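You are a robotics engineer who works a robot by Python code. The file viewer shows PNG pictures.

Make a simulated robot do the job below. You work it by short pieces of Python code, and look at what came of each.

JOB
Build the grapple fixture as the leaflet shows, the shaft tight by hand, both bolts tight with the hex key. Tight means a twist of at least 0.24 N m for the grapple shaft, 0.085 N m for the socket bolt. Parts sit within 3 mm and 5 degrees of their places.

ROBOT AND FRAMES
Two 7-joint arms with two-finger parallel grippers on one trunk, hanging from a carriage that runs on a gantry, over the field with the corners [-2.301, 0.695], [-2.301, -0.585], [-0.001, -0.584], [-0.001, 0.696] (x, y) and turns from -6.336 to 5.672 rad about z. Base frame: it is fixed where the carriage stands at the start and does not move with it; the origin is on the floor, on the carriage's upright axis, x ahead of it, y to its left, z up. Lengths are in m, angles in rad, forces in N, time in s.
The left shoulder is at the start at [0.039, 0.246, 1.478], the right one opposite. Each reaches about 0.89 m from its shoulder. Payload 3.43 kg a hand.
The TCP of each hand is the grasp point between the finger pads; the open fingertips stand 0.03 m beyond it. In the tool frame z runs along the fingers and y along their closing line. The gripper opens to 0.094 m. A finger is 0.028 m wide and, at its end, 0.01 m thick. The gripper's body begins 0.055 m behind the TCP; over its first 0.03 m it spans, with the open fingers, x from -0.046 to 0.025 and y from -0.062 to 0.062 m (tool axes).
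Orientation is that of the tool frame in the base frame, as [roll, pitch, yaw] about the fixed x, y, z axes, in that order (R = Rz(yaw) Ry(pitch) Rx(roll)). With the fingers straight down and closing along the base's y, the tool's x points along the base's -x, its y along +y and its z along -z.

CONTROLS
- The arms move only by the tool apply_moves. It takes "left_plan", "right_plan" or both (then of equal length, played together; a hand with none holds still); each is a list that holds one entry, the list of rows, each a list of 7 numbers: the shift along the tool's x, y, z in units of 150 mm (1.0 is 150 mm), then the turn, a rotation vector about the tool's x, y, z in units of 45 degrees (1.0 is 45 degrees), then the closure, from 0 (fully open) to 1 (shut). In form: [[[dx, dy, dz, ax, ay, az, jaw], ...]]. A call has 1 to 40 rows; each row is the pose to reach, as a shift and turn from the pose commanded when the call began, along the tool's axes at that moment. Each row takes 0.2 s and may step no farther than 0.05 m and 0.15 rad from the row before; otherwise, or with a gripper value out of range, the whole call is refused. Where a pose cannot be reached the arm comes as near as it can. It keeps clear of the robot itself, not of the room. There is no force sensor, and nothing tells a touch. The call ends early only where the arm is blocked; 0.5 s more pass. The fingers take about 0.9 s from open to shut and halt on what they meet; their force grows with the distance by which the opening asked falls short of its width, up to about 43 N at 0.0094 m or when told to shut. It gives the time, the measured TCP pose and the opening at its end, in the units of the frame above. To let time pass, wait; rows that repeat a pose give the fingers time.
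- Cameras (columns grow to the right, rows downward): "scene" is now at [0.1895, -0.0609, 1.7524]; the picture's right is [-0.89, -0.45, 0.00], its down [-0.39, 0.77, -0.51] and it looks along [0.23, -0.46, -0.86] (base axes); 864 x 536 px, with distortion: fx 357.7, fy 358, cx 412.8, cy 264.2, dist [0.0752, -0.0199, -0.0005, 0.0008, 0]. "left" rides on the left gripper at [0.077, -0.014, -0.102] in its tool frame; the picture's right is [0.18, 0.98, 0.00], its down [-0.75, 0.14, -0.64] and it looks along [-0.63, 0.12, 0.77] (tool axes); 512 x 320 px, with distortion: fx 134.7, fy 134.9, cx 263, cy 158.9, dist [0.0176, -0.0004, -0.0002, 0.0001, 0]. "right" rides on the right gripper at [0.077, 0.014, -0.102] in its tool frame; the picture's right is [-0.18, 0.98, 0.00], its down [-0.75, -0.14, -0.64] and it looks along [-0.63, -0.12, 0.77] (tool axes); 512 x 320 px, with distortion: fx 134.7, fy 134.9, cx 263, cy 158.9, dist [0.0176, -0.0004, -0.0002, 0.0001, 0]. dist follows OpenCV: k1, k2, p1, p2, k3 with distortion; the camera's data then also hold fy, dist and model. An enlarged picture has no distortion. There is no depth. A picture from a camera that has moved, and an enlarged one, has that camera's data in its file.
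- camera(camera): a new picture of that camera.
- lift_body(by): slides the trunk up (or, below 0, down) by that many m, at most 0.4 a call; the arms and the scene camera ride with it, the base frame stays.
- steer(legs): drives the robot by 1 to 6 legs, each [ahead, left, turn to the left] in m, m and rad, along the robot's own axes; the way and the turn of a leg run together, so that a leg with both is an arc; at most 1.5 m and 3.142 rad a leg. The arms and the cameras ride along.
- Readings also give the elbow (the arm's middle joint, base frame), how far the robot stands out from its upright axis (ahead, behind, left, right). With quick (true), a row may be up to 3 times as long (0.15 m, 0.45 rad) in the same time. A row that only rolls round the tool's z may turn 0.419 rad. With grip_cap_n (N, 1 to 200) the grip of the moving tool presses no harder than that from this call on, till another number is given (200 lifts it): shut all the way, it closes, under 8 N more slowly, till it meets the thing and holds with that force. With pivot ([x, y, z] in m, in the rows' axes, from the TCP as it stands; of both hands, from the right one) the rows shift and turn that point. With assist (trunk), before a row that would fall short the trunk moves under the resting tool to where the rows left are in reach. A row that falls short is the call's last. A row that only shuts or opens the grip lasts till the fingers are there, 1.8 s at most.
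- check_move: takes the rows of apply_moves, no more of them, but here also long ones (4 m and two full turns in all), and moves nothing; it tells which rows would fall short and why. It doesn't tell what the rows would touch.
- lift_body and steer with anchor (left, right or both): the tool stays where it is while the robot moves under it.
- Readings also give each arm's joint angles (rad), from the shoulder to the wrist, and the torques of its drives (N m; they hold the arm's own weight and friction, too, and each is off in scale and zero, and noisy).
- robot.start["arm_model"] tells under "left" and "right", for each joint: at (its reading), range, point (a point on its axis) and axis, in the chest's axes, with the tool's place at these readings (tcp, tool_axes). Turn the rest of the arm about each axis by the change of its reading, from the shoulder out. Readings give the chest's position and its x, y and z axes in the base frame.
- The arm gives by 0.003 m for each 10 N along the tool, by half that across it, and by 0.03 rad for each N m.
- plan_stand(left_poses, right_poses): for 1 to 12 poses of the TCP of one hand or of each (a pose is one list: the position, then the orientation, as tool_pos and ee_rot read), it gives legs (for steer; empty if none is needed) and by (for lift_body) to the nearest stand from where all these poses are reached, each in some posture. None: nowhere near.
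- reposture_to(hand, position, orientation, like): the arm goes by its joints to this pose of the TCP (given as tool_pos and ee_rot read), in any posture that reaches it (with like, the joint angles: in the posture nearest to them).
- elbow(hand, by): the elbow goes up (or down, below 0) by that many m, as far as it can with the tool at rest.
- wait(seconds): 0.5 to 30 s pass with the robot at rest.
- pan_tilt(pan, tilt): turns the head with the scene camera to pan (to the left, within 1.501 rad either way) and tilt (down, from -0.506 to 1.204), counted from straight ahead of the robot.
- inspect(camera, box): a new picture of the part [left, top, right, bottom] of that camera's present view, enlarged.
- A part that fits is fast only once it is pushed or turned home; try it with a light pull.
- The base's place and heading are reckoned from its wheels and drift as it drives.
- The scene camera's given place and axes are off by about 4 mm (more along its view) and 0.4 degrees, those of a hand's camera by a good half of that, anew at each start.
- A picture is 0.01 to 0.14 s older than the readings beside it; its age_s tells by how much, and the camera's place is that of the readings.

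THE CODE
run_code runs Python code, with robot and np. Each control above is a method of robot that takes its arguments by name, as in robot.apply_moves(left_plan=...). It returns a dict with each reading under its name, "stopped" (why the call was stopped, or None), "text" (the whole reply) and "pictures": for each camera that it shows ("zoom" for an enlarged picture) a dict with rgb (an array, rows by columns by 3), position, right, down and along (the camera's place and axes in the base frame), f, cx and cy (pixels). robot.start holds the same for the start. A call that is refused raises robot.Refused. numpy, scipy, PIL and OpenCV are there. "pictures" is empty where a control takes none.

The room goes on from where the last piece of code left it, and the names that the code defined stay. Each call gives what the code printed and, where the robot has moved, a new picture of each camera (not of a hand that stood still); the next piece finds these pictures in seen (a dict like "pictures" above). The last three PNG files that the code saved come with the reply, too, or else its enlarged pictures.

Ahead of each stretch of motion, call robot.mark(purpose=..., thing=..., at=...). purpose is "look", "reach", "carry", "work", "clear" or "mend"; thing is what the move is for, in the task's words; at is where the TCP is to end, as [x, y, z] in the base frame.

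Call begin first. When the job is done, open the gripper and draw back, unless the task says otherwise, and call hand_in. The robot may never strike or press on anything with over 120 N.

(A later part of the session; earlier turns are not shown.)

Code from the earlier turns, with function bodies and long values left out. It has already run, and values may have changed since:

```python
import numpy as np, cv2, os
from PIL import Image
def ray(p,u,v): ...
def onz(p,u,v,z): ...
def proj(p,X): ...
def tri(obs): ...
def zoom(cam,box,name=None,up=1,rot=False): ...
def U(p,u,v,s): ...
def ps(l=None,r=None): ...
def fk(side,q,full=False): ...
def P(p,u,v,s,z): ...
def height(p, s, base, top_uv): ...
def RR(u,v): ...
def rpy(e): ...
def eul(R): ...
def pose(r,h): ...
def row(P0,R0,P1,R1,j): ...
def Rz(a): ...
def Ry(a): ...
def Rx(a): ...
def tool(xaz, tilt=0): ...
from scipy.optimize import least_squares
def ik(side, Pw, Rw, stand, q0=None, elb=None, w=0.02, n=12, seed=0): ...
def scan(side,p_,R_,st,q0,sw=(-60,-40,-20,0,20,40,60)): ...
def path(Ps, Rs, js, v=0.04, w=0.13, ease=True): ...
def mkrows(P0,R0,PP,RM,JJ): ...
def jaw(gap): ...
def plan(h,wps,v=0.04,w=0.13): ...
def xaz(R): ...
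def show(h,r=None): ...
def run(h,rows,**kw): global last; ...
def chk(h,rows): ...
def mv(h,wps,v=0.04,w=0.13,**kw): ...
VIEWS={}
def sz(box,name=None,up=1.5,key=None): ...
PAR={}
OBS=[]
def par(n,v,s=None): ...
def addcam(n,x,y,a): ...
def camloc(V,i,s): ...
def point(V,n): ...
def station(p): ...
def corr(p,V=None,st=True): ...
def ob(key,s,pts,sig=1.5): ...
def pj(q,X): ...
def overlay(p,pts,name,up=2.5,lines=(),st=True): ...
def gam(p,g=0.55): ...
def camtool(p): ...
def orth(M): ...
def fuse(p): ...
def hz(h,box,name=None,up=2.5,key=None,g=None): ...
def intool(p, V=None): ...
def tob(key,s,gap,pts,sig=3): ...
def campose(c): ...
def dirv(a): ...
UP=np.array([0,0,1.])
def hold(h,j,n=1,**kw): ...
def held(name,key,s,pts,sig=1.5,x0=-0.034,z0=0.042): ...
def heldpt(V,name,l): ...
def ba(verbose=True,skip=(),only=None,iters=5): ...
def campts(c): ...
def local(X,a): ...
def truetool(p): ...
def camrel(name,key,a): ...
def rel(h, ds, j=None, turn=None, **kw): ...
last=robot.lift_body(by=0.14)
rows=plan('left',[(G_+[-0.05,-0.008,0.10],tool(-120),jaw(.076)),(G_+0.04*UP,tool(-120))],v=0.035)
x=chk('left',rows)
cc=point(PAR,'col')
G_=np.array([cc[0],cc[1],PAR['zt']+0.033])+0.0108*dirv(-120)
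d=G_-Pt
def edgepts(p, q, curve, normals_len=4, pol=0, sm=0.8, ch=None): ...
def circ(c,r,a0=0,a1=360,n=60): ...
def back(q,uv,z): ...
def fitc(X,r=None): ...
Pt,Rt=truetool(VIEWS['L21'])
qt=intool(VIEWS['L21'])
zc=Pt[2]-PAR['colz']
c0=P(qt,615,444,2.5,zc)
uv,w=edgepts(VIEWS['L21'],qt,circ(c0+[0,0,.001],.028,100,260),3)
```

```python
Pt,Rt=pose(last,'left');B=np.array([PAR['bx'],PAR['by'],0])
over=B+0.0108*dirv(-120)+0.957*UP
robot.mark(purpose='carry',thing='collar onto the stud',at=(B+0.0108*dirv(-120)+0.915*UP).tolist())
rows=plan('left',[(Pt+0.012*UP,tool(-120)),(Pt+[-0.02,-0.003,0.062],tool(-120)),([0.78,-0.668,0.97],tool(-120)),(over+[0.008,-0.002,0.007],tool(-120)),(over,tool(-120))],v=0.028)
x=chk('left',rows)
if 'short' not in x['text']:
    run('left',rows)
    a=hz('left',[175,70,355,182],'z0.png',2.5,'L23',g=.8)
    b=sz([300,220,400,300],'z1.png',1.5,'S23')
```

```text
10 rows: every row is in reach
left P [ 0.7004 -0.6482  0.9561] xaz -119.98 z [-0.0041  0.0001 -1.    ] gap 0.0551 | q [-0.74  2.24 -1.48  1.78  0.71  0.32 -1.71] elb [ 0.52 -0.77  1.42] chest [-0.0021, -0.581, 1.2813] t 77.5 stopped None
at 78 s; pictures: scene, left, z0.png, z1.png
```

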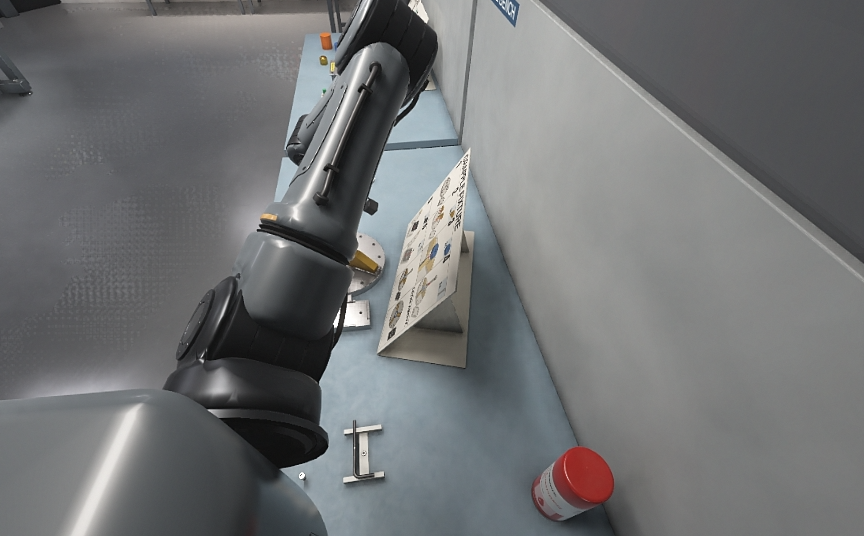

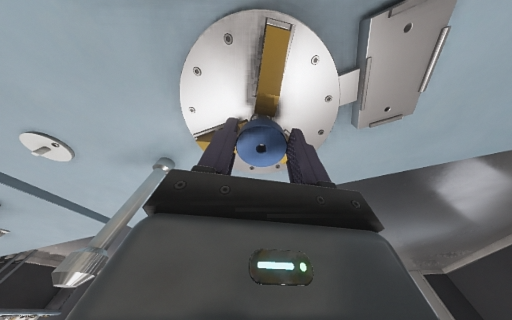

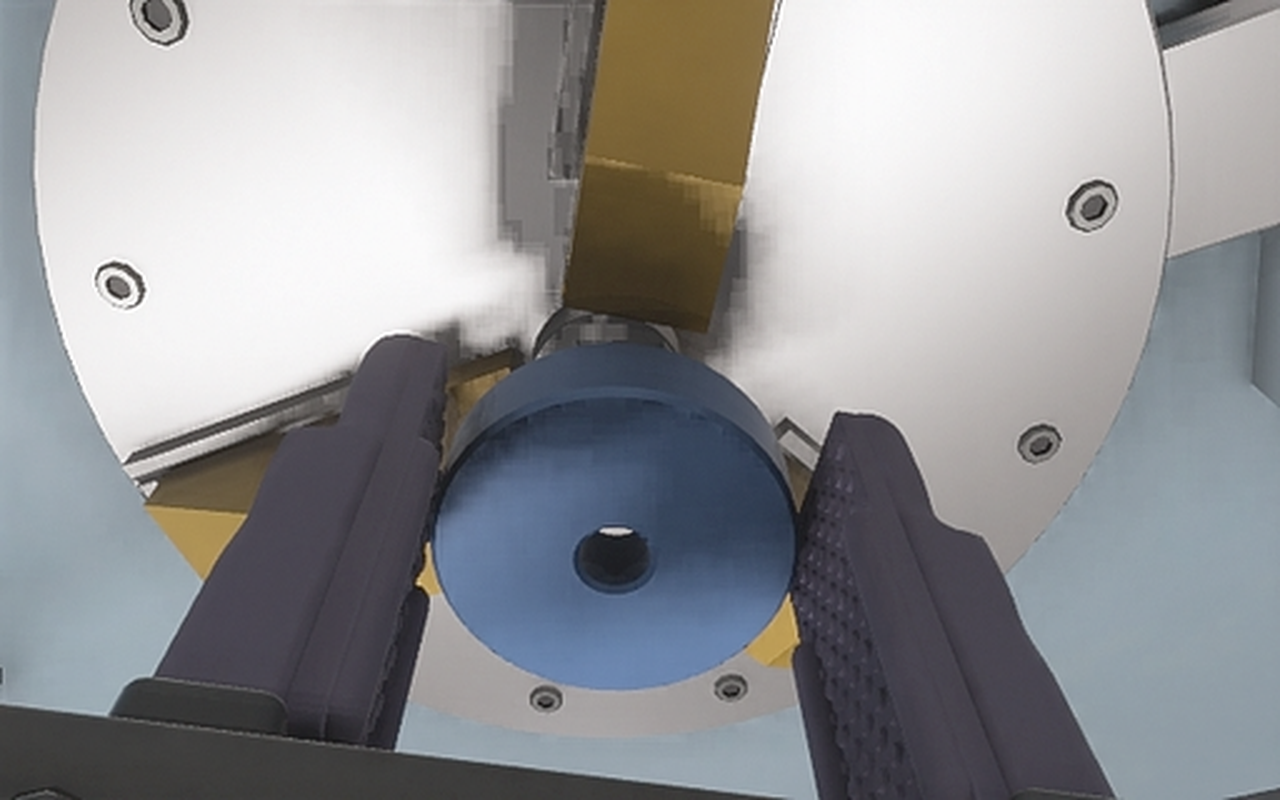

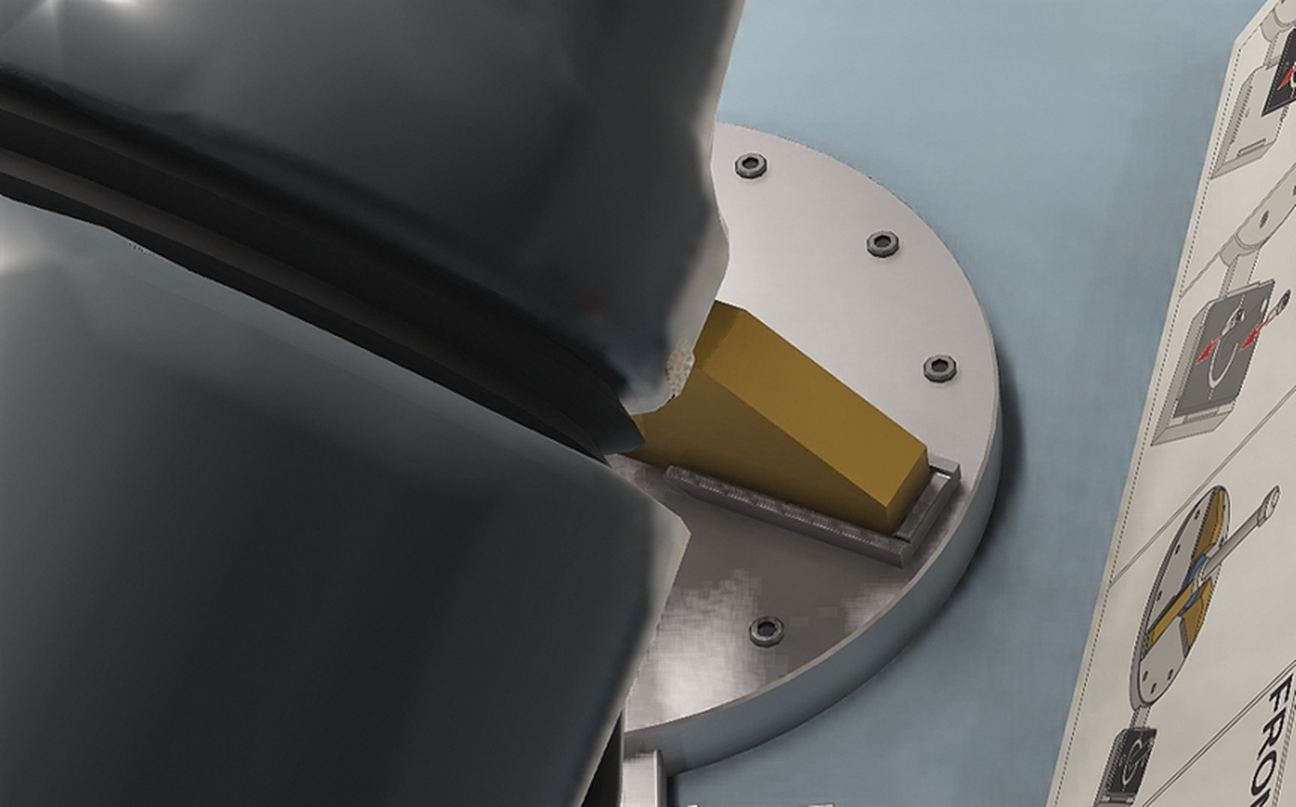

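```python
ob('L23',2.5,{('s',300):(158,14),('s',330):(118,286),('s',180):(1094,206),('s',150):(1040,444),('s',60):(545,701),('s',90):(731,688)})
ba(only=('b',));B=np.array([PAR['bx'],PAR['by'],0])
Pt,Rt=truetool(VIEWS['L23']);qt=intool(VIEWS['L23'])
uv,w=edgepts(VIEWS['L23'],qt,circ([-.0108,0,.0197],.028,125,235),3);cf,e=fitc(back(qt,uv,.0197),.028);print(cf,e,P(qt,614,560,2.5,.0187))
cb=Pt+Rt@np.array([cf[0],cf[1],0.0343]);print('collar bottom',cb,'off',cb-B,'tool',Pt,Rt[:,2],xaz(Rt))
a=hz('left',[40,150,200,295],'z0.png',2.5,'L23shaft',g=.8)
b=hz('left',[40,235,125,292],'z1.png',2.5,'L23head',g=.8)
```

```text
rms 0.43 worst [('L2cam2', 0.0544, array([-0.4, -1.4])), ('L15', ('c1b', 0, 1), array([-0.4, -1.4])), ('L2base', ('s', 60), array([ 1.2, -0.6])), ('L1far', ('c1', 5, 1), array([ 1.1, -0.2]))]
bx 0.7086(0.1); by -0.6394(0.1); byaw 0.0010(0.8)
[-0.0109 -0.      0.028 ] 9.703895640119503e-05 [-0.0108 -0.0002  0.0187]
collar bottom [ 0.7068 -0.6386  0.9228] off [-0.0018  0.0008  0.9228] tool [ 0.7014 -0.6481  0.9572] [-0.0033  0.     -1.    ] -119.87409412572416
at 78 s; pictures: z0.png, z1.png
```

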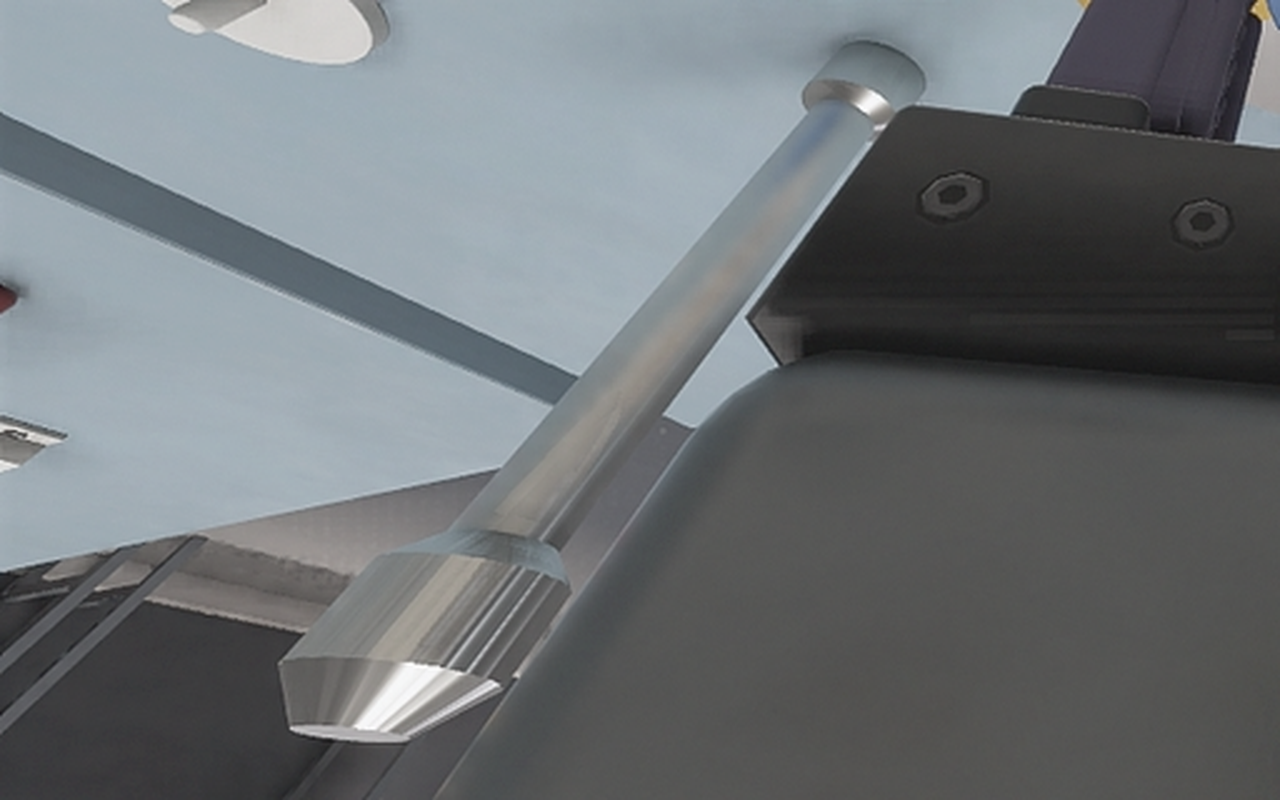

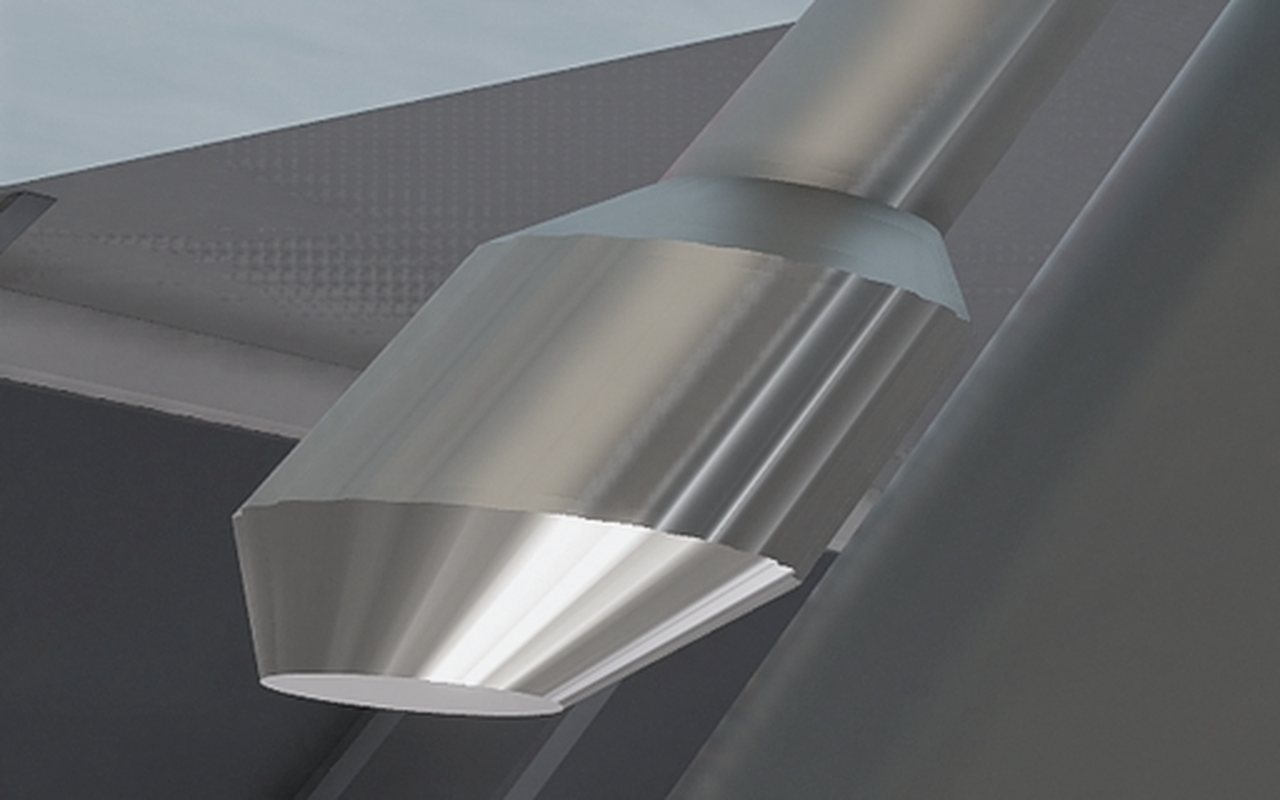

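```python
d=np.array([0.0018,-0.0008,0])
rel('left',[d-0.002*UP,d-0.006*UP,d-0.011*UP,d-0.0165*UP])
a=hz('left',[175,70,355,182],'z0.png',2.5,'L24',g=.8)
def darkblob(p,uv,r):
    im=cv2.GaussianBlur(p['rgb'].astype(np.float32).mean(2),(0,0),.6);return im
q=corr(a);print({k:((pj(q,point(PAR,('s',k)))[0]+.5)*2.5-.5).round() for k in (300,330,180,150,60,90)})
print(last['left_joint torques'])
```

```text
left P [ 0.7026 -0.6484  0.9391] xaz -119.98 z [-0.0031  0.0018 -1.    ] gap 0.0551 | q [-0.75  2.2  -1.44  1.75  0.68  0.31 -1.71] elb [ 0.53 -0.77  1.4 ] chest [-0.0021, -0.581, 1.2813] t 78.7 stopped None
{300: array([127.,  25.]), 330: array([ 91., 317.]), 180: array([1146.,  232.]), 150: array([1081.,  482.]), 60: array([551., 745.]), 90: array([747., 733.])}
[2.42, 14.28, -5.75, -2.38, -0.04, -0.06, -0.04]
at 79 s; pictures: scene, left, z0.png
```

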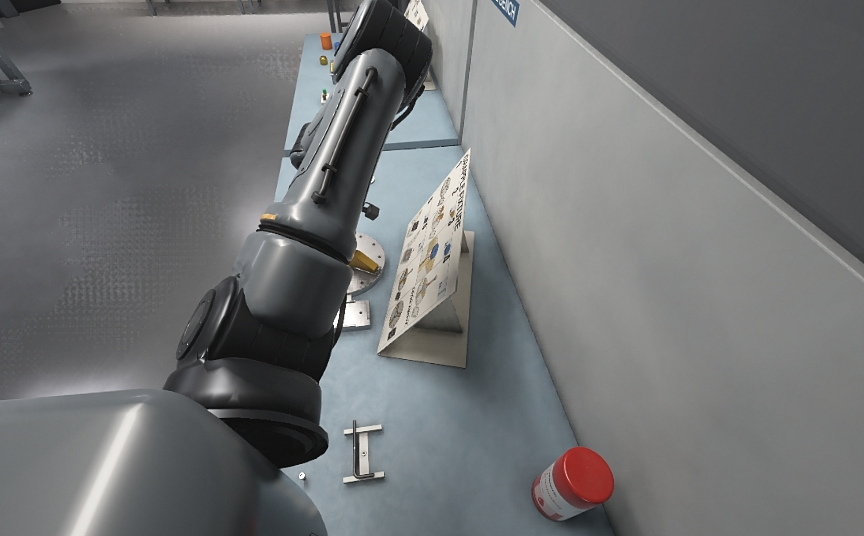

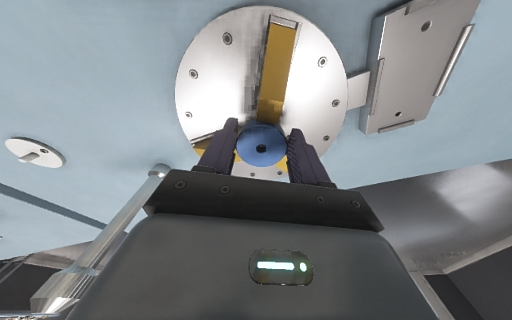

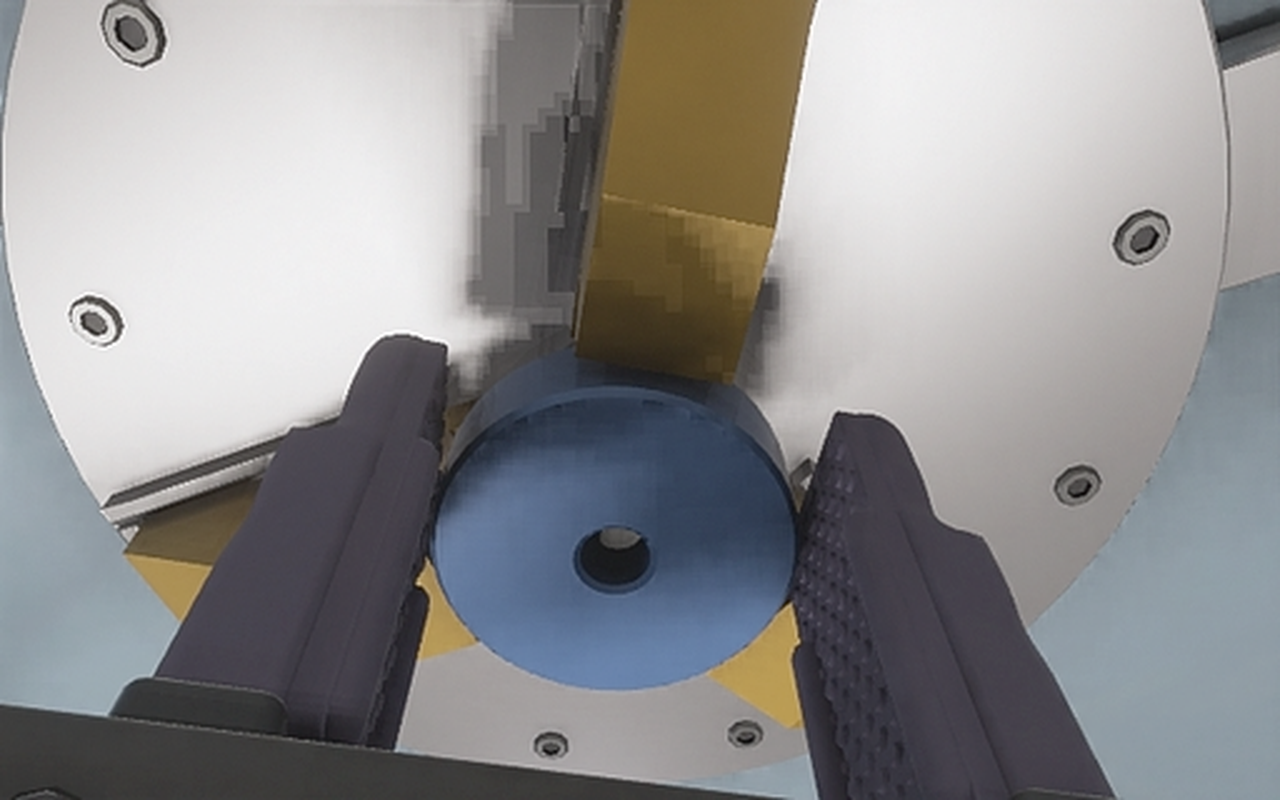

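```python
rel('left',[-0.006*UP,-0.014*UP,-0.021*UP,-0.025*UP])
a=hz('left',[160,70,380,208],'z0.png',2.5,'L25',g=.8)
print(last['left_joint torques'])
```

```text
left P [ 0.7034 -0.6494  0.9153] xaz -119.98 z [-0.0014  0.0008 -1.    ] gap 0.0551 | q [-0.77  2.15 -1.38  1.73  0.63  0.28 -1.72] elb [ 0.54 -0.76  1.39] chest [-0.002, -0.581, 1.2813] t 79.9 stopped None
[2.4, 14.6, -5.51, -2.03, 0.04, -0.07, -0.07]
at 80 s; pictures: scene, left, z0.png
```

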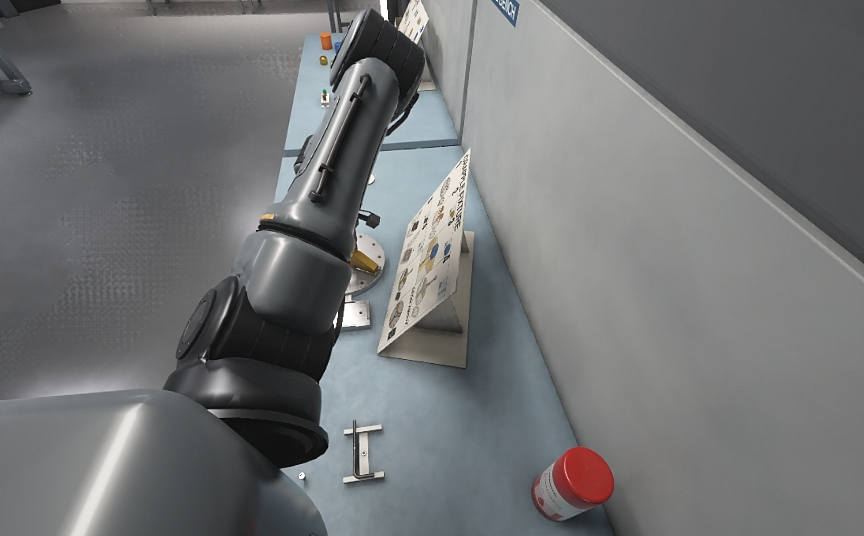

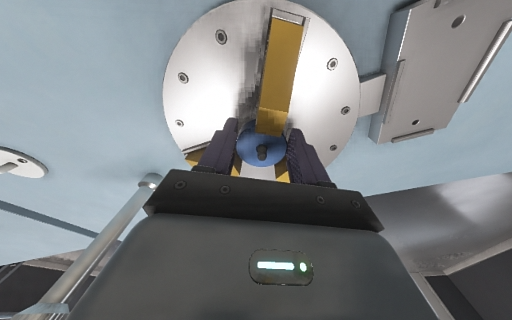

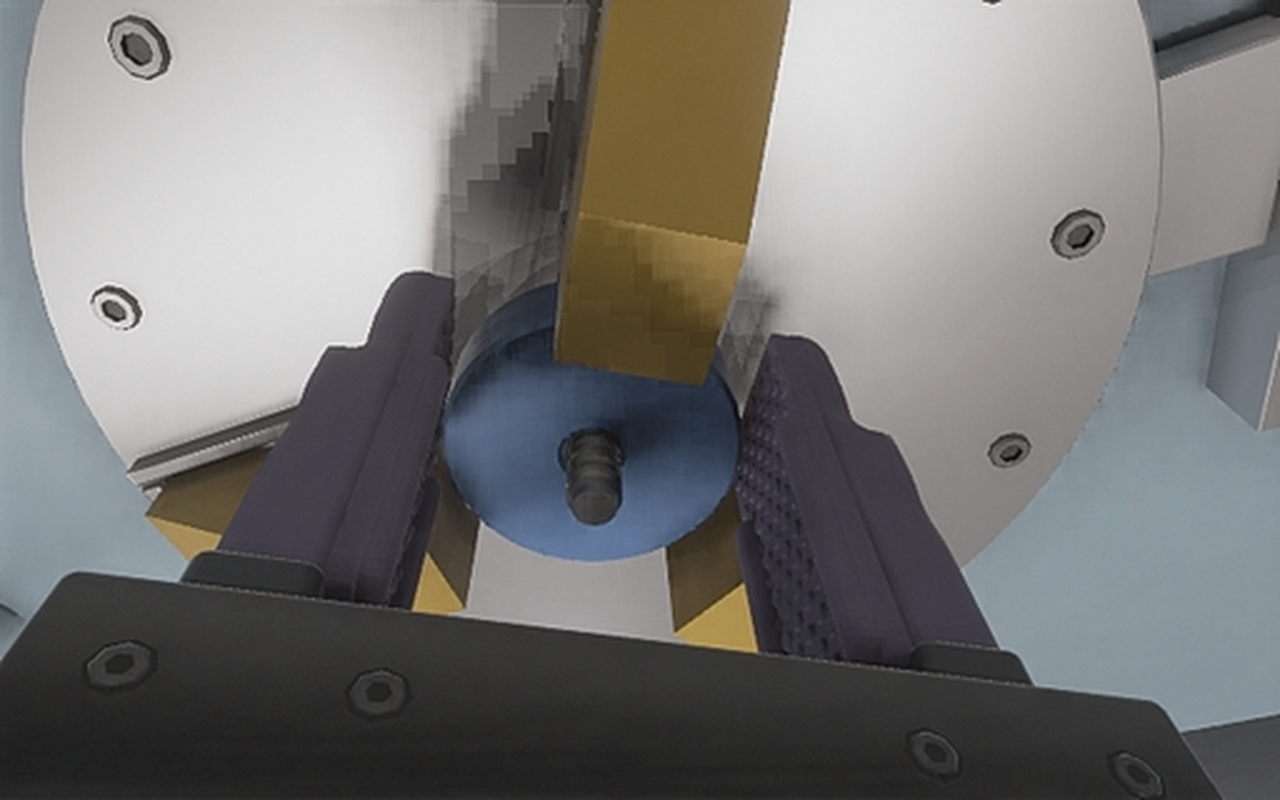

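```python
s_=hz('left',[222,125,302,175],'z0.png',2.5,'L25stud',g=.5)
ob('L23head',2.5,{'shtop':(411,694)},3);ob('S1far',1.5,{'shtop':(221,149)})
ba(only=('sh',))
SH=point(PAR,'shtop')
def prof(q,uv,s,ax):
    # silhouette point -> (radius, z) about the upright axis ax
    o,d=ray(*U(q,*uv,s));t=np.dot(ax[:2]-o[:2],d[:2])/np.dot(d[:2],d[:2]);X=o+t*d;return round(float(np.linalg.norm(X[:2]-ax[:2])),4),round(float(X[2]),4)
q=corr(VIEWS['L23head'])
for uv in ((260,682),(563,709),(233,516),(801,583),(481,245),(970,320),(666,180),(944,232)): print(uv,prof(q,uv,2.5,SH))
q=corr(VIEWS['S1far'])
for uv in ((267,557),(356,548),(276,599),(364,590),(245,400),(303,400)): print(uv,prof(q,uv,1.5,SH))
q=corr(VIEWS['L20'])
for uv in ((514,760),(656,765),(521,695),(653,700)): print(uv,prof(q,uv,2.5,SH))
b=sz([385,400,386+60,400+40]) if False else None
Image.fromarray(VIEWS['S9']['rgb'][180:310,400:520]).resize((960,1040),Image.LANCZOS).save('z1.png')
```

```text
rms 213.84 worst [('S1far', 'shtop', array([-2955., -3415.])), ('L2cam2', 0.0544, array([-0.4, -1.4])), ('L15', ('c1b', 0, 1), array([-0.4, -1.4])), ('L2base', ('s', 60), array([ 1.2, -0.7]))]
shtopx -1.3736(5.0); shtopy -1.6344(3.4); shtopz 1.2822(1.6)
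(260, 682) (0.0646, 1.281)
(563, 709) (0.0703, 1.2817)
(233, 516) (0.1316, 1.3483)
(801, 583) (0.1376, 1.3496)
(481, 245) (0.1304, 1.4885)
(970, 320) (0.1283, 1.4952)
(666, 180) (0.0745, 1.5398)
(944, 232) (0.0812, 1.5413)
(267, 557) (0.6028, 2.8991)
(356, 548) (0.6563, 2.8875)
(276, 599) (0.6022, 2.9335)
(364, 590) (0.6558, 2.9216)
(245, 400) (0.6116, 2.7778)
(303, 400) (0.6442, 2.7754)
(514, 760) (1.576, 2.8013)
(656, 765) (1.8953, 2.4673)
(521, 695) (1.5767, 3.0415)
(653, 700) (1.8951, 2.6632)
at 80 s; pictures: z0.png, z1.png
```

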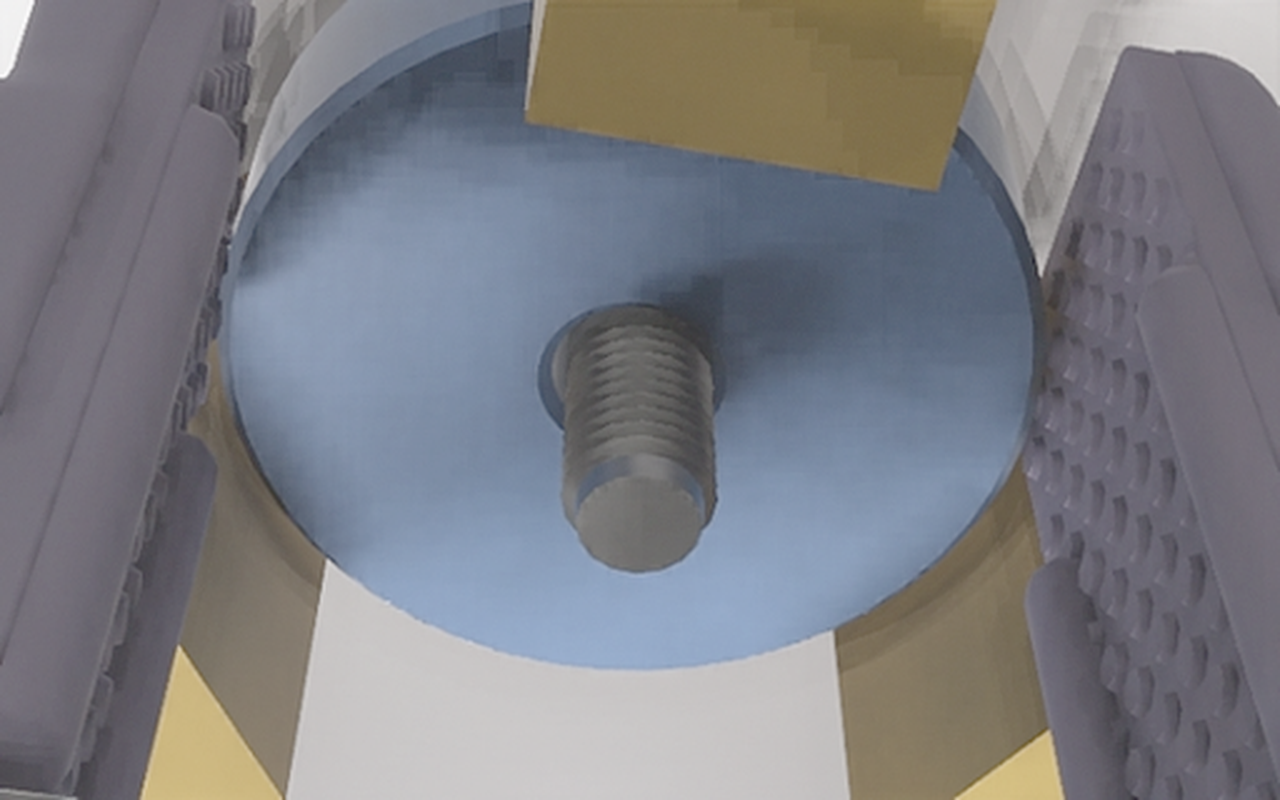

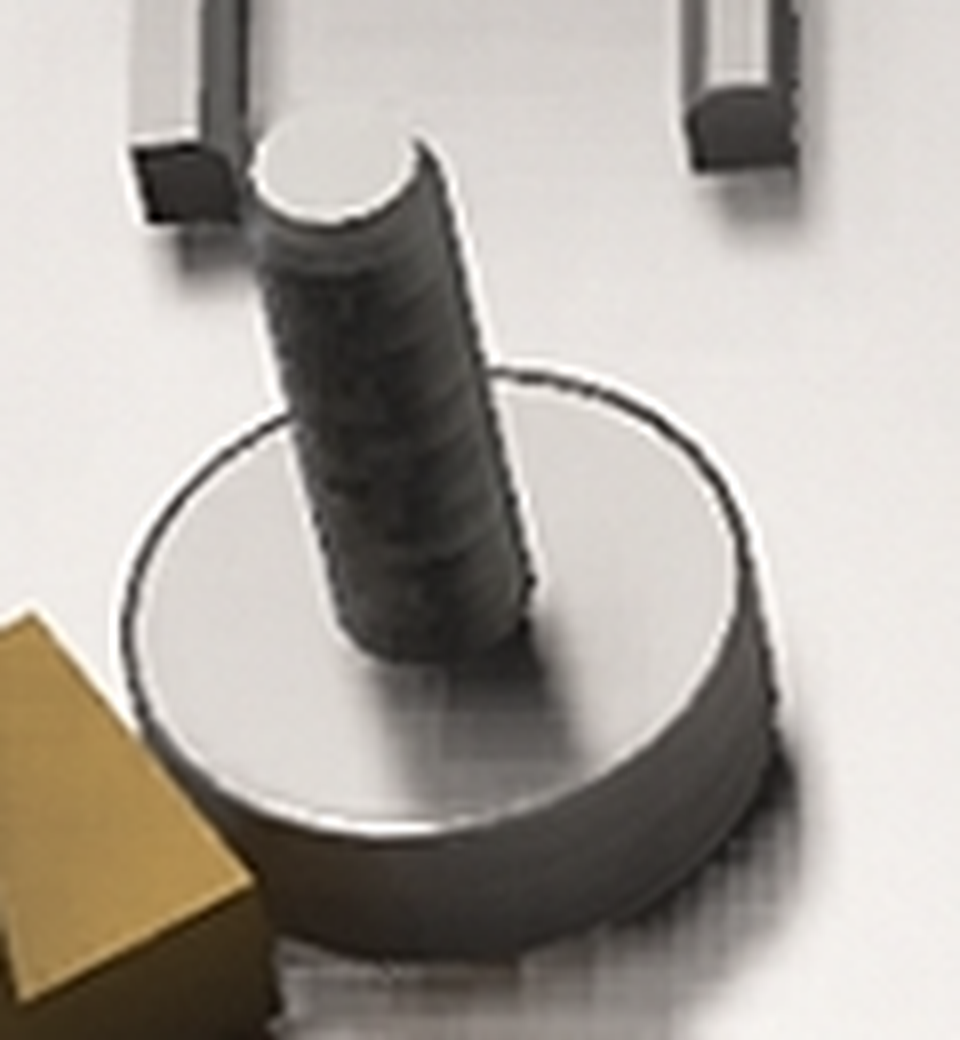

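```python
for c,v in zip('xyz',(0.9216,-0.610,1.03)): par('shtop'+c,v,.05)
ba(only=('sh','b','z','left'))
SH=point(PAR,'shtop')
q=corr(VIEWS['L23head'])
for uv in ((260,682),(563,709),(233,516),(801,583),(481,245),(970,320),(666,180),(944,232)): print(uv,prof(q,uv,2.5,SH))
q=corr(VIEWS['S1far'])
for uv in ((267,557),(356,548),(276,599),(364,590),(245,400),(303,400)): print(uv,prof(q,uv,1.5,SH))
q=corr(VIEWS['L20'])
for uv in ((514,760),(656,765),(521,695),(653,700)): print(uv,prof(q,uv,2.5,SH))
X=back(q,[((u+.5)/2.5-.5,(v+.5)/2.5-.5) for u,v in ((521,695),(535,667),(560,654),(590,651),(620,657),(643,674),(653,700))],PAR['zt']);print(fitc(X))
```

```text
rms 0.43 worst [('L2cam2', 0.0544, array([-0.4, -1.4])), ('L15', ('c1b', 0, 1), array([-0.4, -1.4])), ('L2base', ('s', 60), array([ 1.2, -0.7])), ('L1far', ('c1', 5, 1), array([ 1.1, -0.2]))]
zt 0.8509(0.5); bx 0.7086(0.1); by -0.6394(0.1); byaw 0.0010(0.8); zs 0.8723(0.4); zstud 0.9110(0.6); left0 -0.0010(0.1); left1 0.0019(0.3); left2 0.0036(0.4); left3 -0.0035(0.8); left4 0.0021(0.6); left5 0.0027(0.7); shtopx 0.9201(1.0); shtopy -0.6108(0.5); shtopz 1.0308(0.5)
(260, 682) (0.0077, 1.0309)
(563, 709) (0.0083, 1.0309)
(233, 516) (0.0156, 1.023)
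(801, 583) (0.0162, 1.0228)
(481, 245) (0.0155, 1.0064)
(970, 320) (0.0151, 1.0056)
(666, 180) (0.0089, 1.0003)
(944, 232) (0.0096, 1.0002)
(267, 557) (0.0151, 0.8725)
(356, 548) (0.0146, 0.869)
(276, 599) (0.0155, 0.8536)
(364, 590) (0.0143, 0.85)
(245, 400) (0.0103, 0.9379)
(303, 400) (0.0078, 0.9337)
(514, 760) (0.0147, 0.8716)
(656, 765) (0.0152, 0.872)
(521, 695) (0.0146, 0.8511)
(653, 700) (0.0152, 0.8516)
(array([ 0.92  , -0.6105,  0.0149]), np.float64(4.055341759322609e-05))
at 80 s; pictures: none, as the robot has not moved
```

```python
SH=np.array([0.920,-0.6106,0])
Pt,Rt=pose(last,'left')
robot.mark(purpose='clear',thing='collar',at=(Pt+0.05*UP).tolist())
hold('left',jaw(.066))
robot.mark(purpose='reach',thing='grapple shaft',at=(SH+1.033*UP).tolist())
Pt,Rt=pose(last,'left')
rows=plan('left',[(Pt+0.022*UP,Rt),(Pt+0.048*UP,Rt),([0.745,-0.64,1.03],tool(-85),jaw(.056)),([0.84,-0.62,1.078],tool(-25)),(SH+1.072*UP,tool(25))],v=0.04,w=0.143)
x=chk('left',rows)
if 'short' not in x['text']:
    run('left',rows)
    a=hz('left',[195,80,345,174],'z0.png',2.5,'L26',g=.8)
    b=sz([300,220,400,300],'z1.png',1.5,'S26')
```

```text
left P [ 0.7034 -0.6494  0.9152] xaz -119.98 z [-0.0031  0.0018 -1.    ] gap 0.0657 | q [-0.77  2.15 -1.38  1.73  0.63  0.28 -1.72] elb [ 0.54 -0.76  1.39] chest [-0.002, -0.581, 1.2813] t 80.6 stopped None
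20 rows: every row is in reach
left P [ 0.9194 -0.6101  1.0715] xaz 24.92 z [-0.0043 -0.0049 -1.    ] gap 0.0562 | q [ 0.25  1.9  -1.84  0.68  0.01  1.21  0.41] elb [ 0.57 -0.62  1.36] chest [-0.0022, -0.5819, 1.2831] t 85.0 stopped None
at 85 s; pictures: scene, left, z0.png, z1.png
```

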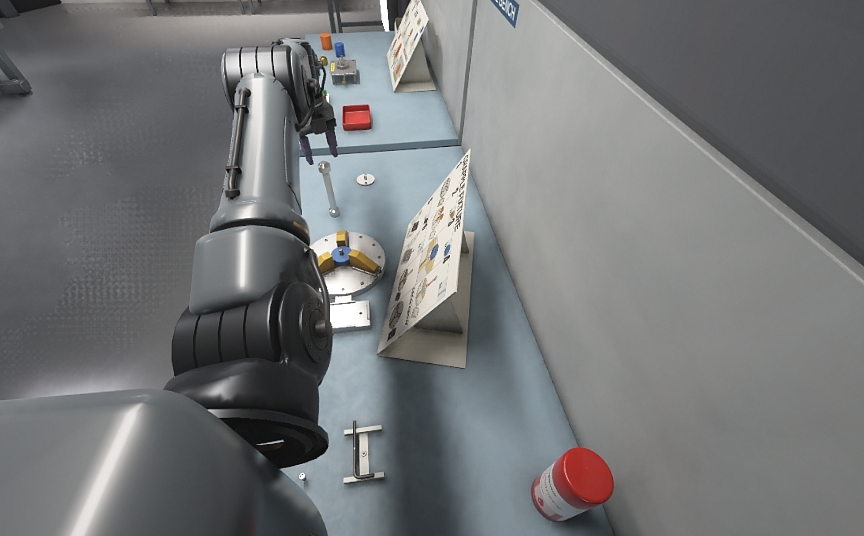

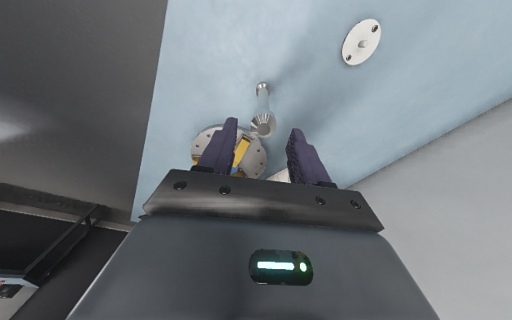

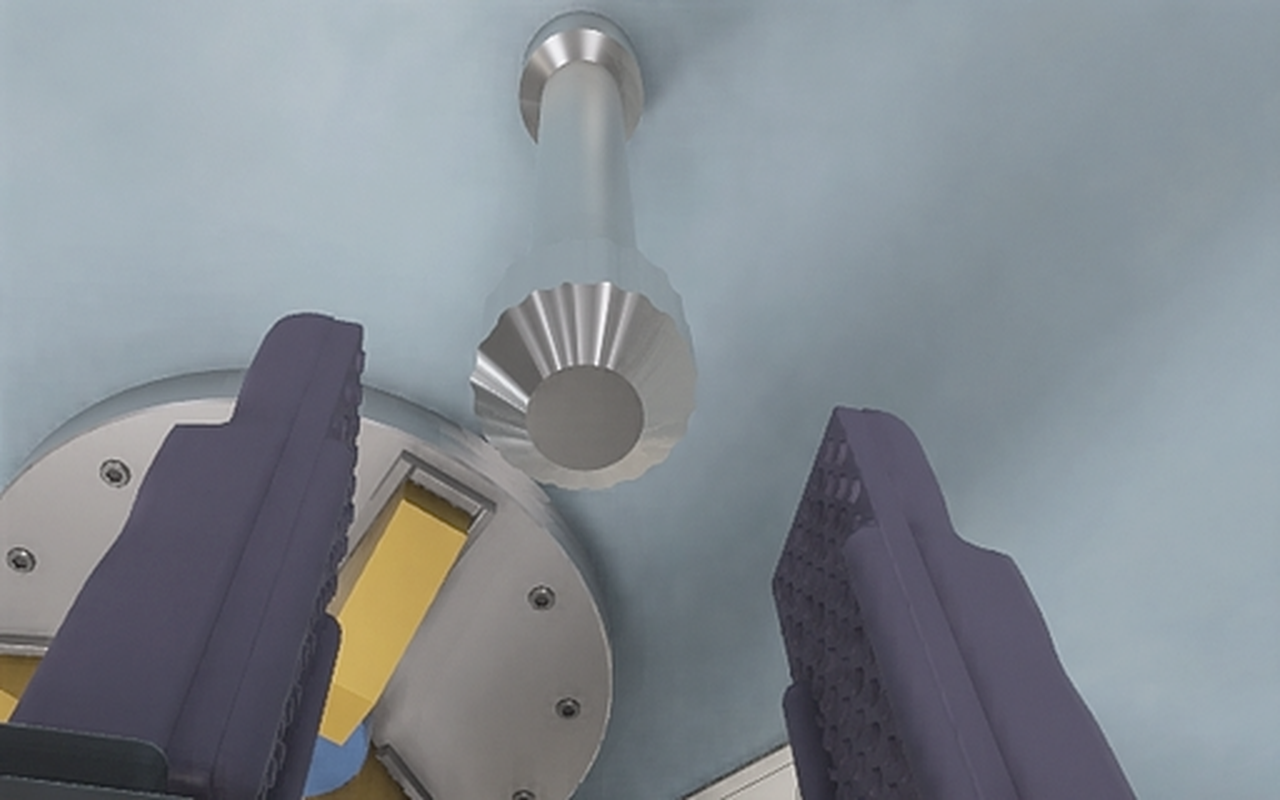

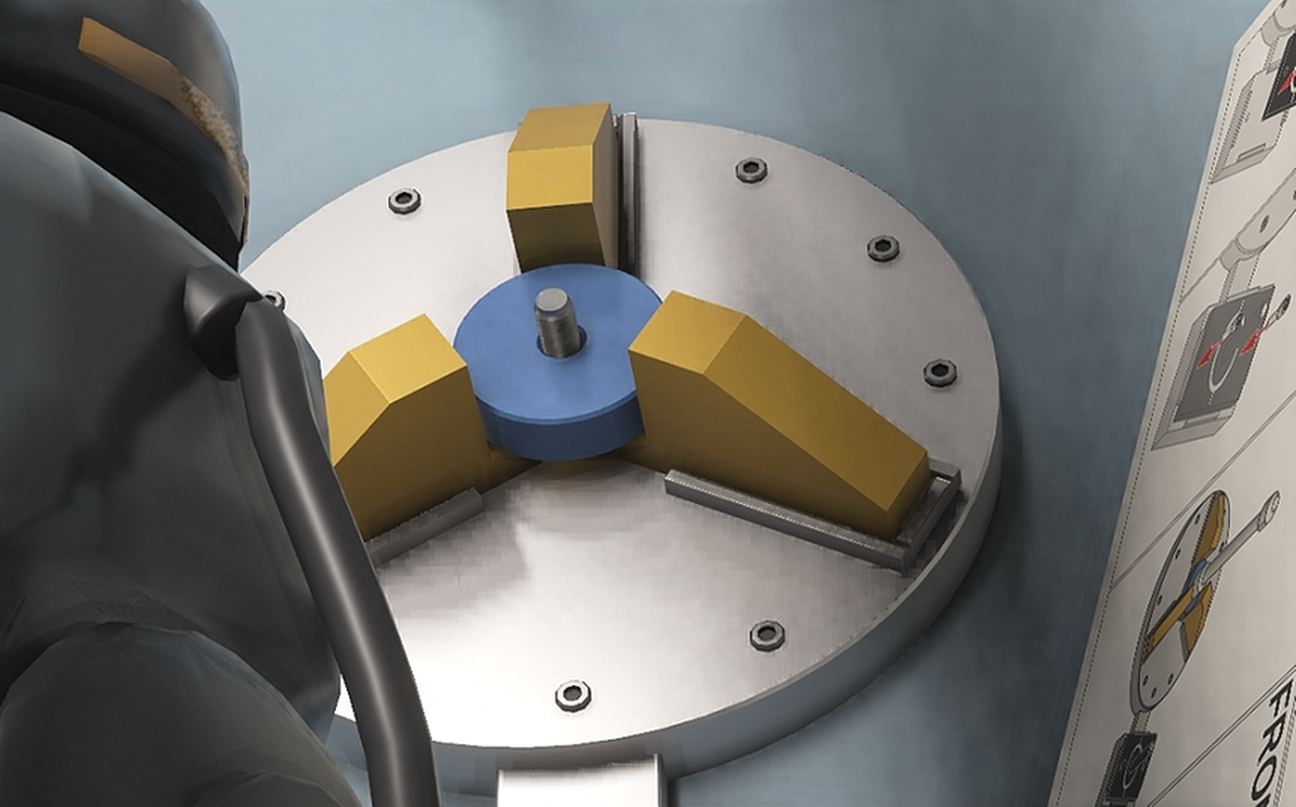

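```python
ob('L26',2.5,{'shtop':(585,417),('s',30):(114,474),('s',60):(20,561),('s',330):(541,599),('s',300):(568,709)})
ba(only=('sh',))
Pt,Rt=truetool(VIEWS['L26']);SH=point(PAR,'shtop');print(Pt,Rt[:,2],Rt.T@(SH-Pt))
d=SH+0.002*UP-Pt;print(d)
P0,R0=pose(last,'left')
rel('left',[d*[1,1,.2],d*[1,1,.5],d*[1,1,.8],d*[1,1,.96],d],turn=[tool(a_)@R0.T for a_ in (32,40,48,53,55)])
a=hz('left',[195,80,345,174],'z0.png',2.5,'L27',g=.8)
```

```text
rms 6.27 worst [('L26', ('s', 30), array([103.7, -15. ])), ('L26', ('s', 60), array([ 60.6, -56.3])), ('L26', ('s', 300), array([-1.4,  1.8])), ('L2cam2', 0.0544, array([-0.4, -1.4]))]
shtopx 0.9207(0.3); shtopy -0.6106(0.3); shtopz 1.0307(0.4)
[ 0.9198 -0.6109  1.0714] [-0.0033 -0.0045 -1.    ] [0.0012 0.     0.0406]
[ 0.0009  0.0003 -0.0386]
left P [ 0.9218 -0.6102  1.0323] xaz 55.18 z [ 0.0019 -0.0001 -1.    ] gap 0.0562 | q [ 0.34  1.83 -1.82  0.64 -0.25  1.16  0.72] elb [ 0.58 -0.62  1.34] chest [-0.0022, -0.5819, 1.2831] t 86.4 stopped None
at 86 s; pictures: scene, left, z0.png
```

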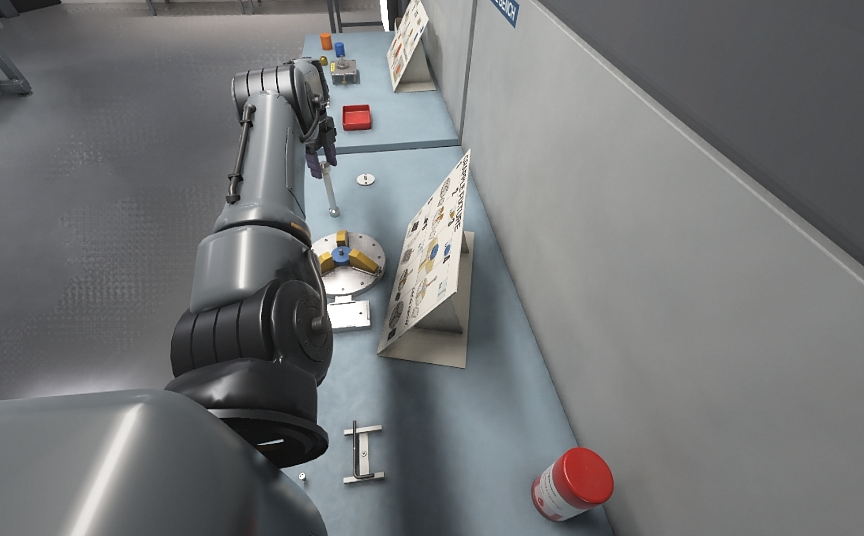

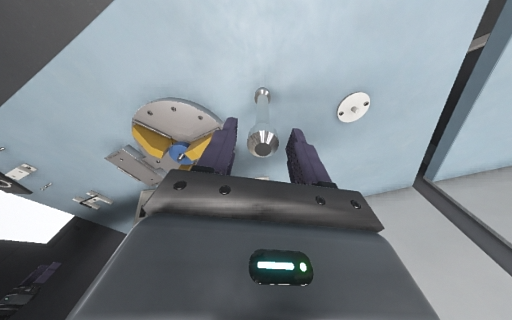

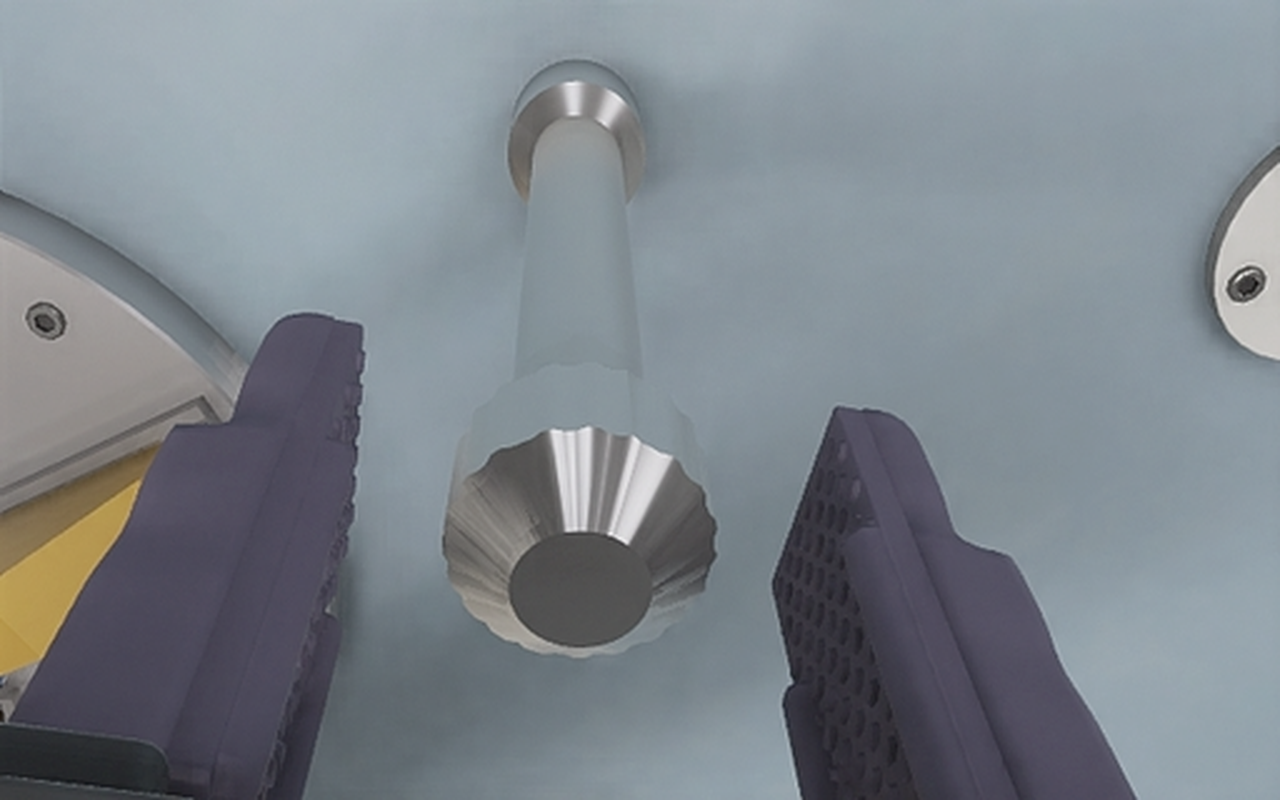

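```python
for i,o in enumerate(OBS):
    if o[0]=='L26' and o[1] in (('s',30),('s',60)): OBS[i]=(o[0],('s',o[1][1]+30))+o[2:]
ob('L27',2.5,{'shtop':(581,589),('s',30):(45,321)})
ba(only=('sh',))
Pt,Rt=truetool(VIEWS['L27']);SH=point(PAR,'shtop');print(Pt,Rt[:,2],'top in tool',Rt.T@(SH-Pt),'foot',Rt.T@(SH-0.18*UP-Pt))
def shaftfit(p,ztop,top0,foot0,show=None):
    qt=intool(p)
    uv,w=edgepts(p,qt,circ([top0[0],top0[1],ztop],.008),4);ct,e=fitc(back(qt,uv,ztop))
    uv2,w=edgepts(p,qt,circ([foot0[0],foot0[1],ztop+.159],.015,-110,110),3);cf,e2=fitc(back(qt,uv2,ztop+.159),.015)
    print('top',ct,round(e,5),'foot ring',cf[:2],round(e2,5))
    return ct,cf
ct,cf=shaftfit(VIEWS['L27'],0.0016,(0,0),(0,0))
```

```text
rms 0.43 worst [('L2cam2', 0.0544, array([-0.4, -1.4])), ('L15', ('c1b', 0, 1), array([-0.4, -1.4])), ('L2base', ('s', 60), array([ 1.2, -0.7])), ('L27', ('s', 30), array([-0.9, -1.2]))]
shtopx 0.9200(0.3); shtopy -0.6105(0.2); shtopz 1.0306(0.4)
[ 0.9202 -0.6108  1.033 ] [ 0.0018  0.0007 -1.    ] top in tool [ 0.0001 -0.0003  0.0024] foot [-0.0002 -0.0005  0.1824]
top [ 0.0005 -0.0006  0.0078] 5e-05 foot ring [-0.0003 -0.0007] 0.00016
at 86 s; pictures: none, as the robot has not moved
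```

```python
hold('left',1.0,grip_cap_n=25)
assert 0.028<last['left_finger_gap']<0.034
B=np.array([PAR['bx'],PAR['by'],0])
robot.mark(purpose='carry',thing='grapple shaft onto the stud',at=(B+1.09*UP).tolist())
last=robot.lift_body(by=0.10);show('left')
a=hz('left',[215,80,315,165],'z0.png',2.5,'L28',g=.8)
ct,cf=shaftfit(a,0.0024,(0,0),(0,0))
```

```text
left P [ 0.9218 -0.6102  1.0322] xaz 55.29 z [ 0.0019 -0.0001 -1.    ] gap 0.0313 | q [ 0.34  1.83 -1.82  0.64 -0.25  1.16  0.72] elb [ 0.58 -0.62  1.34] chest [-0.0023, -0.5819, 1.2831] t 88.0 stopped None
left P [ 0.9199 -0.6094  1.1322] xaz 55.29 z [ 0.0019 -0.0001 -1.    ] gap 0.0313 | q [ 0.34  1.83 -1.83  0.65 -0.23  1.16  0.74] elb [ 0.58 -0.62  1.43] chest [-0.0025, -0.5812, 1.3817] t 89.8 stopped None
top [-0.0001 -0.0001  0.0079] 4e-05 foot ring [-0.0007 -0.0008] 0.00011
at 90 s; pictures: scene, right, left, z0.png
```

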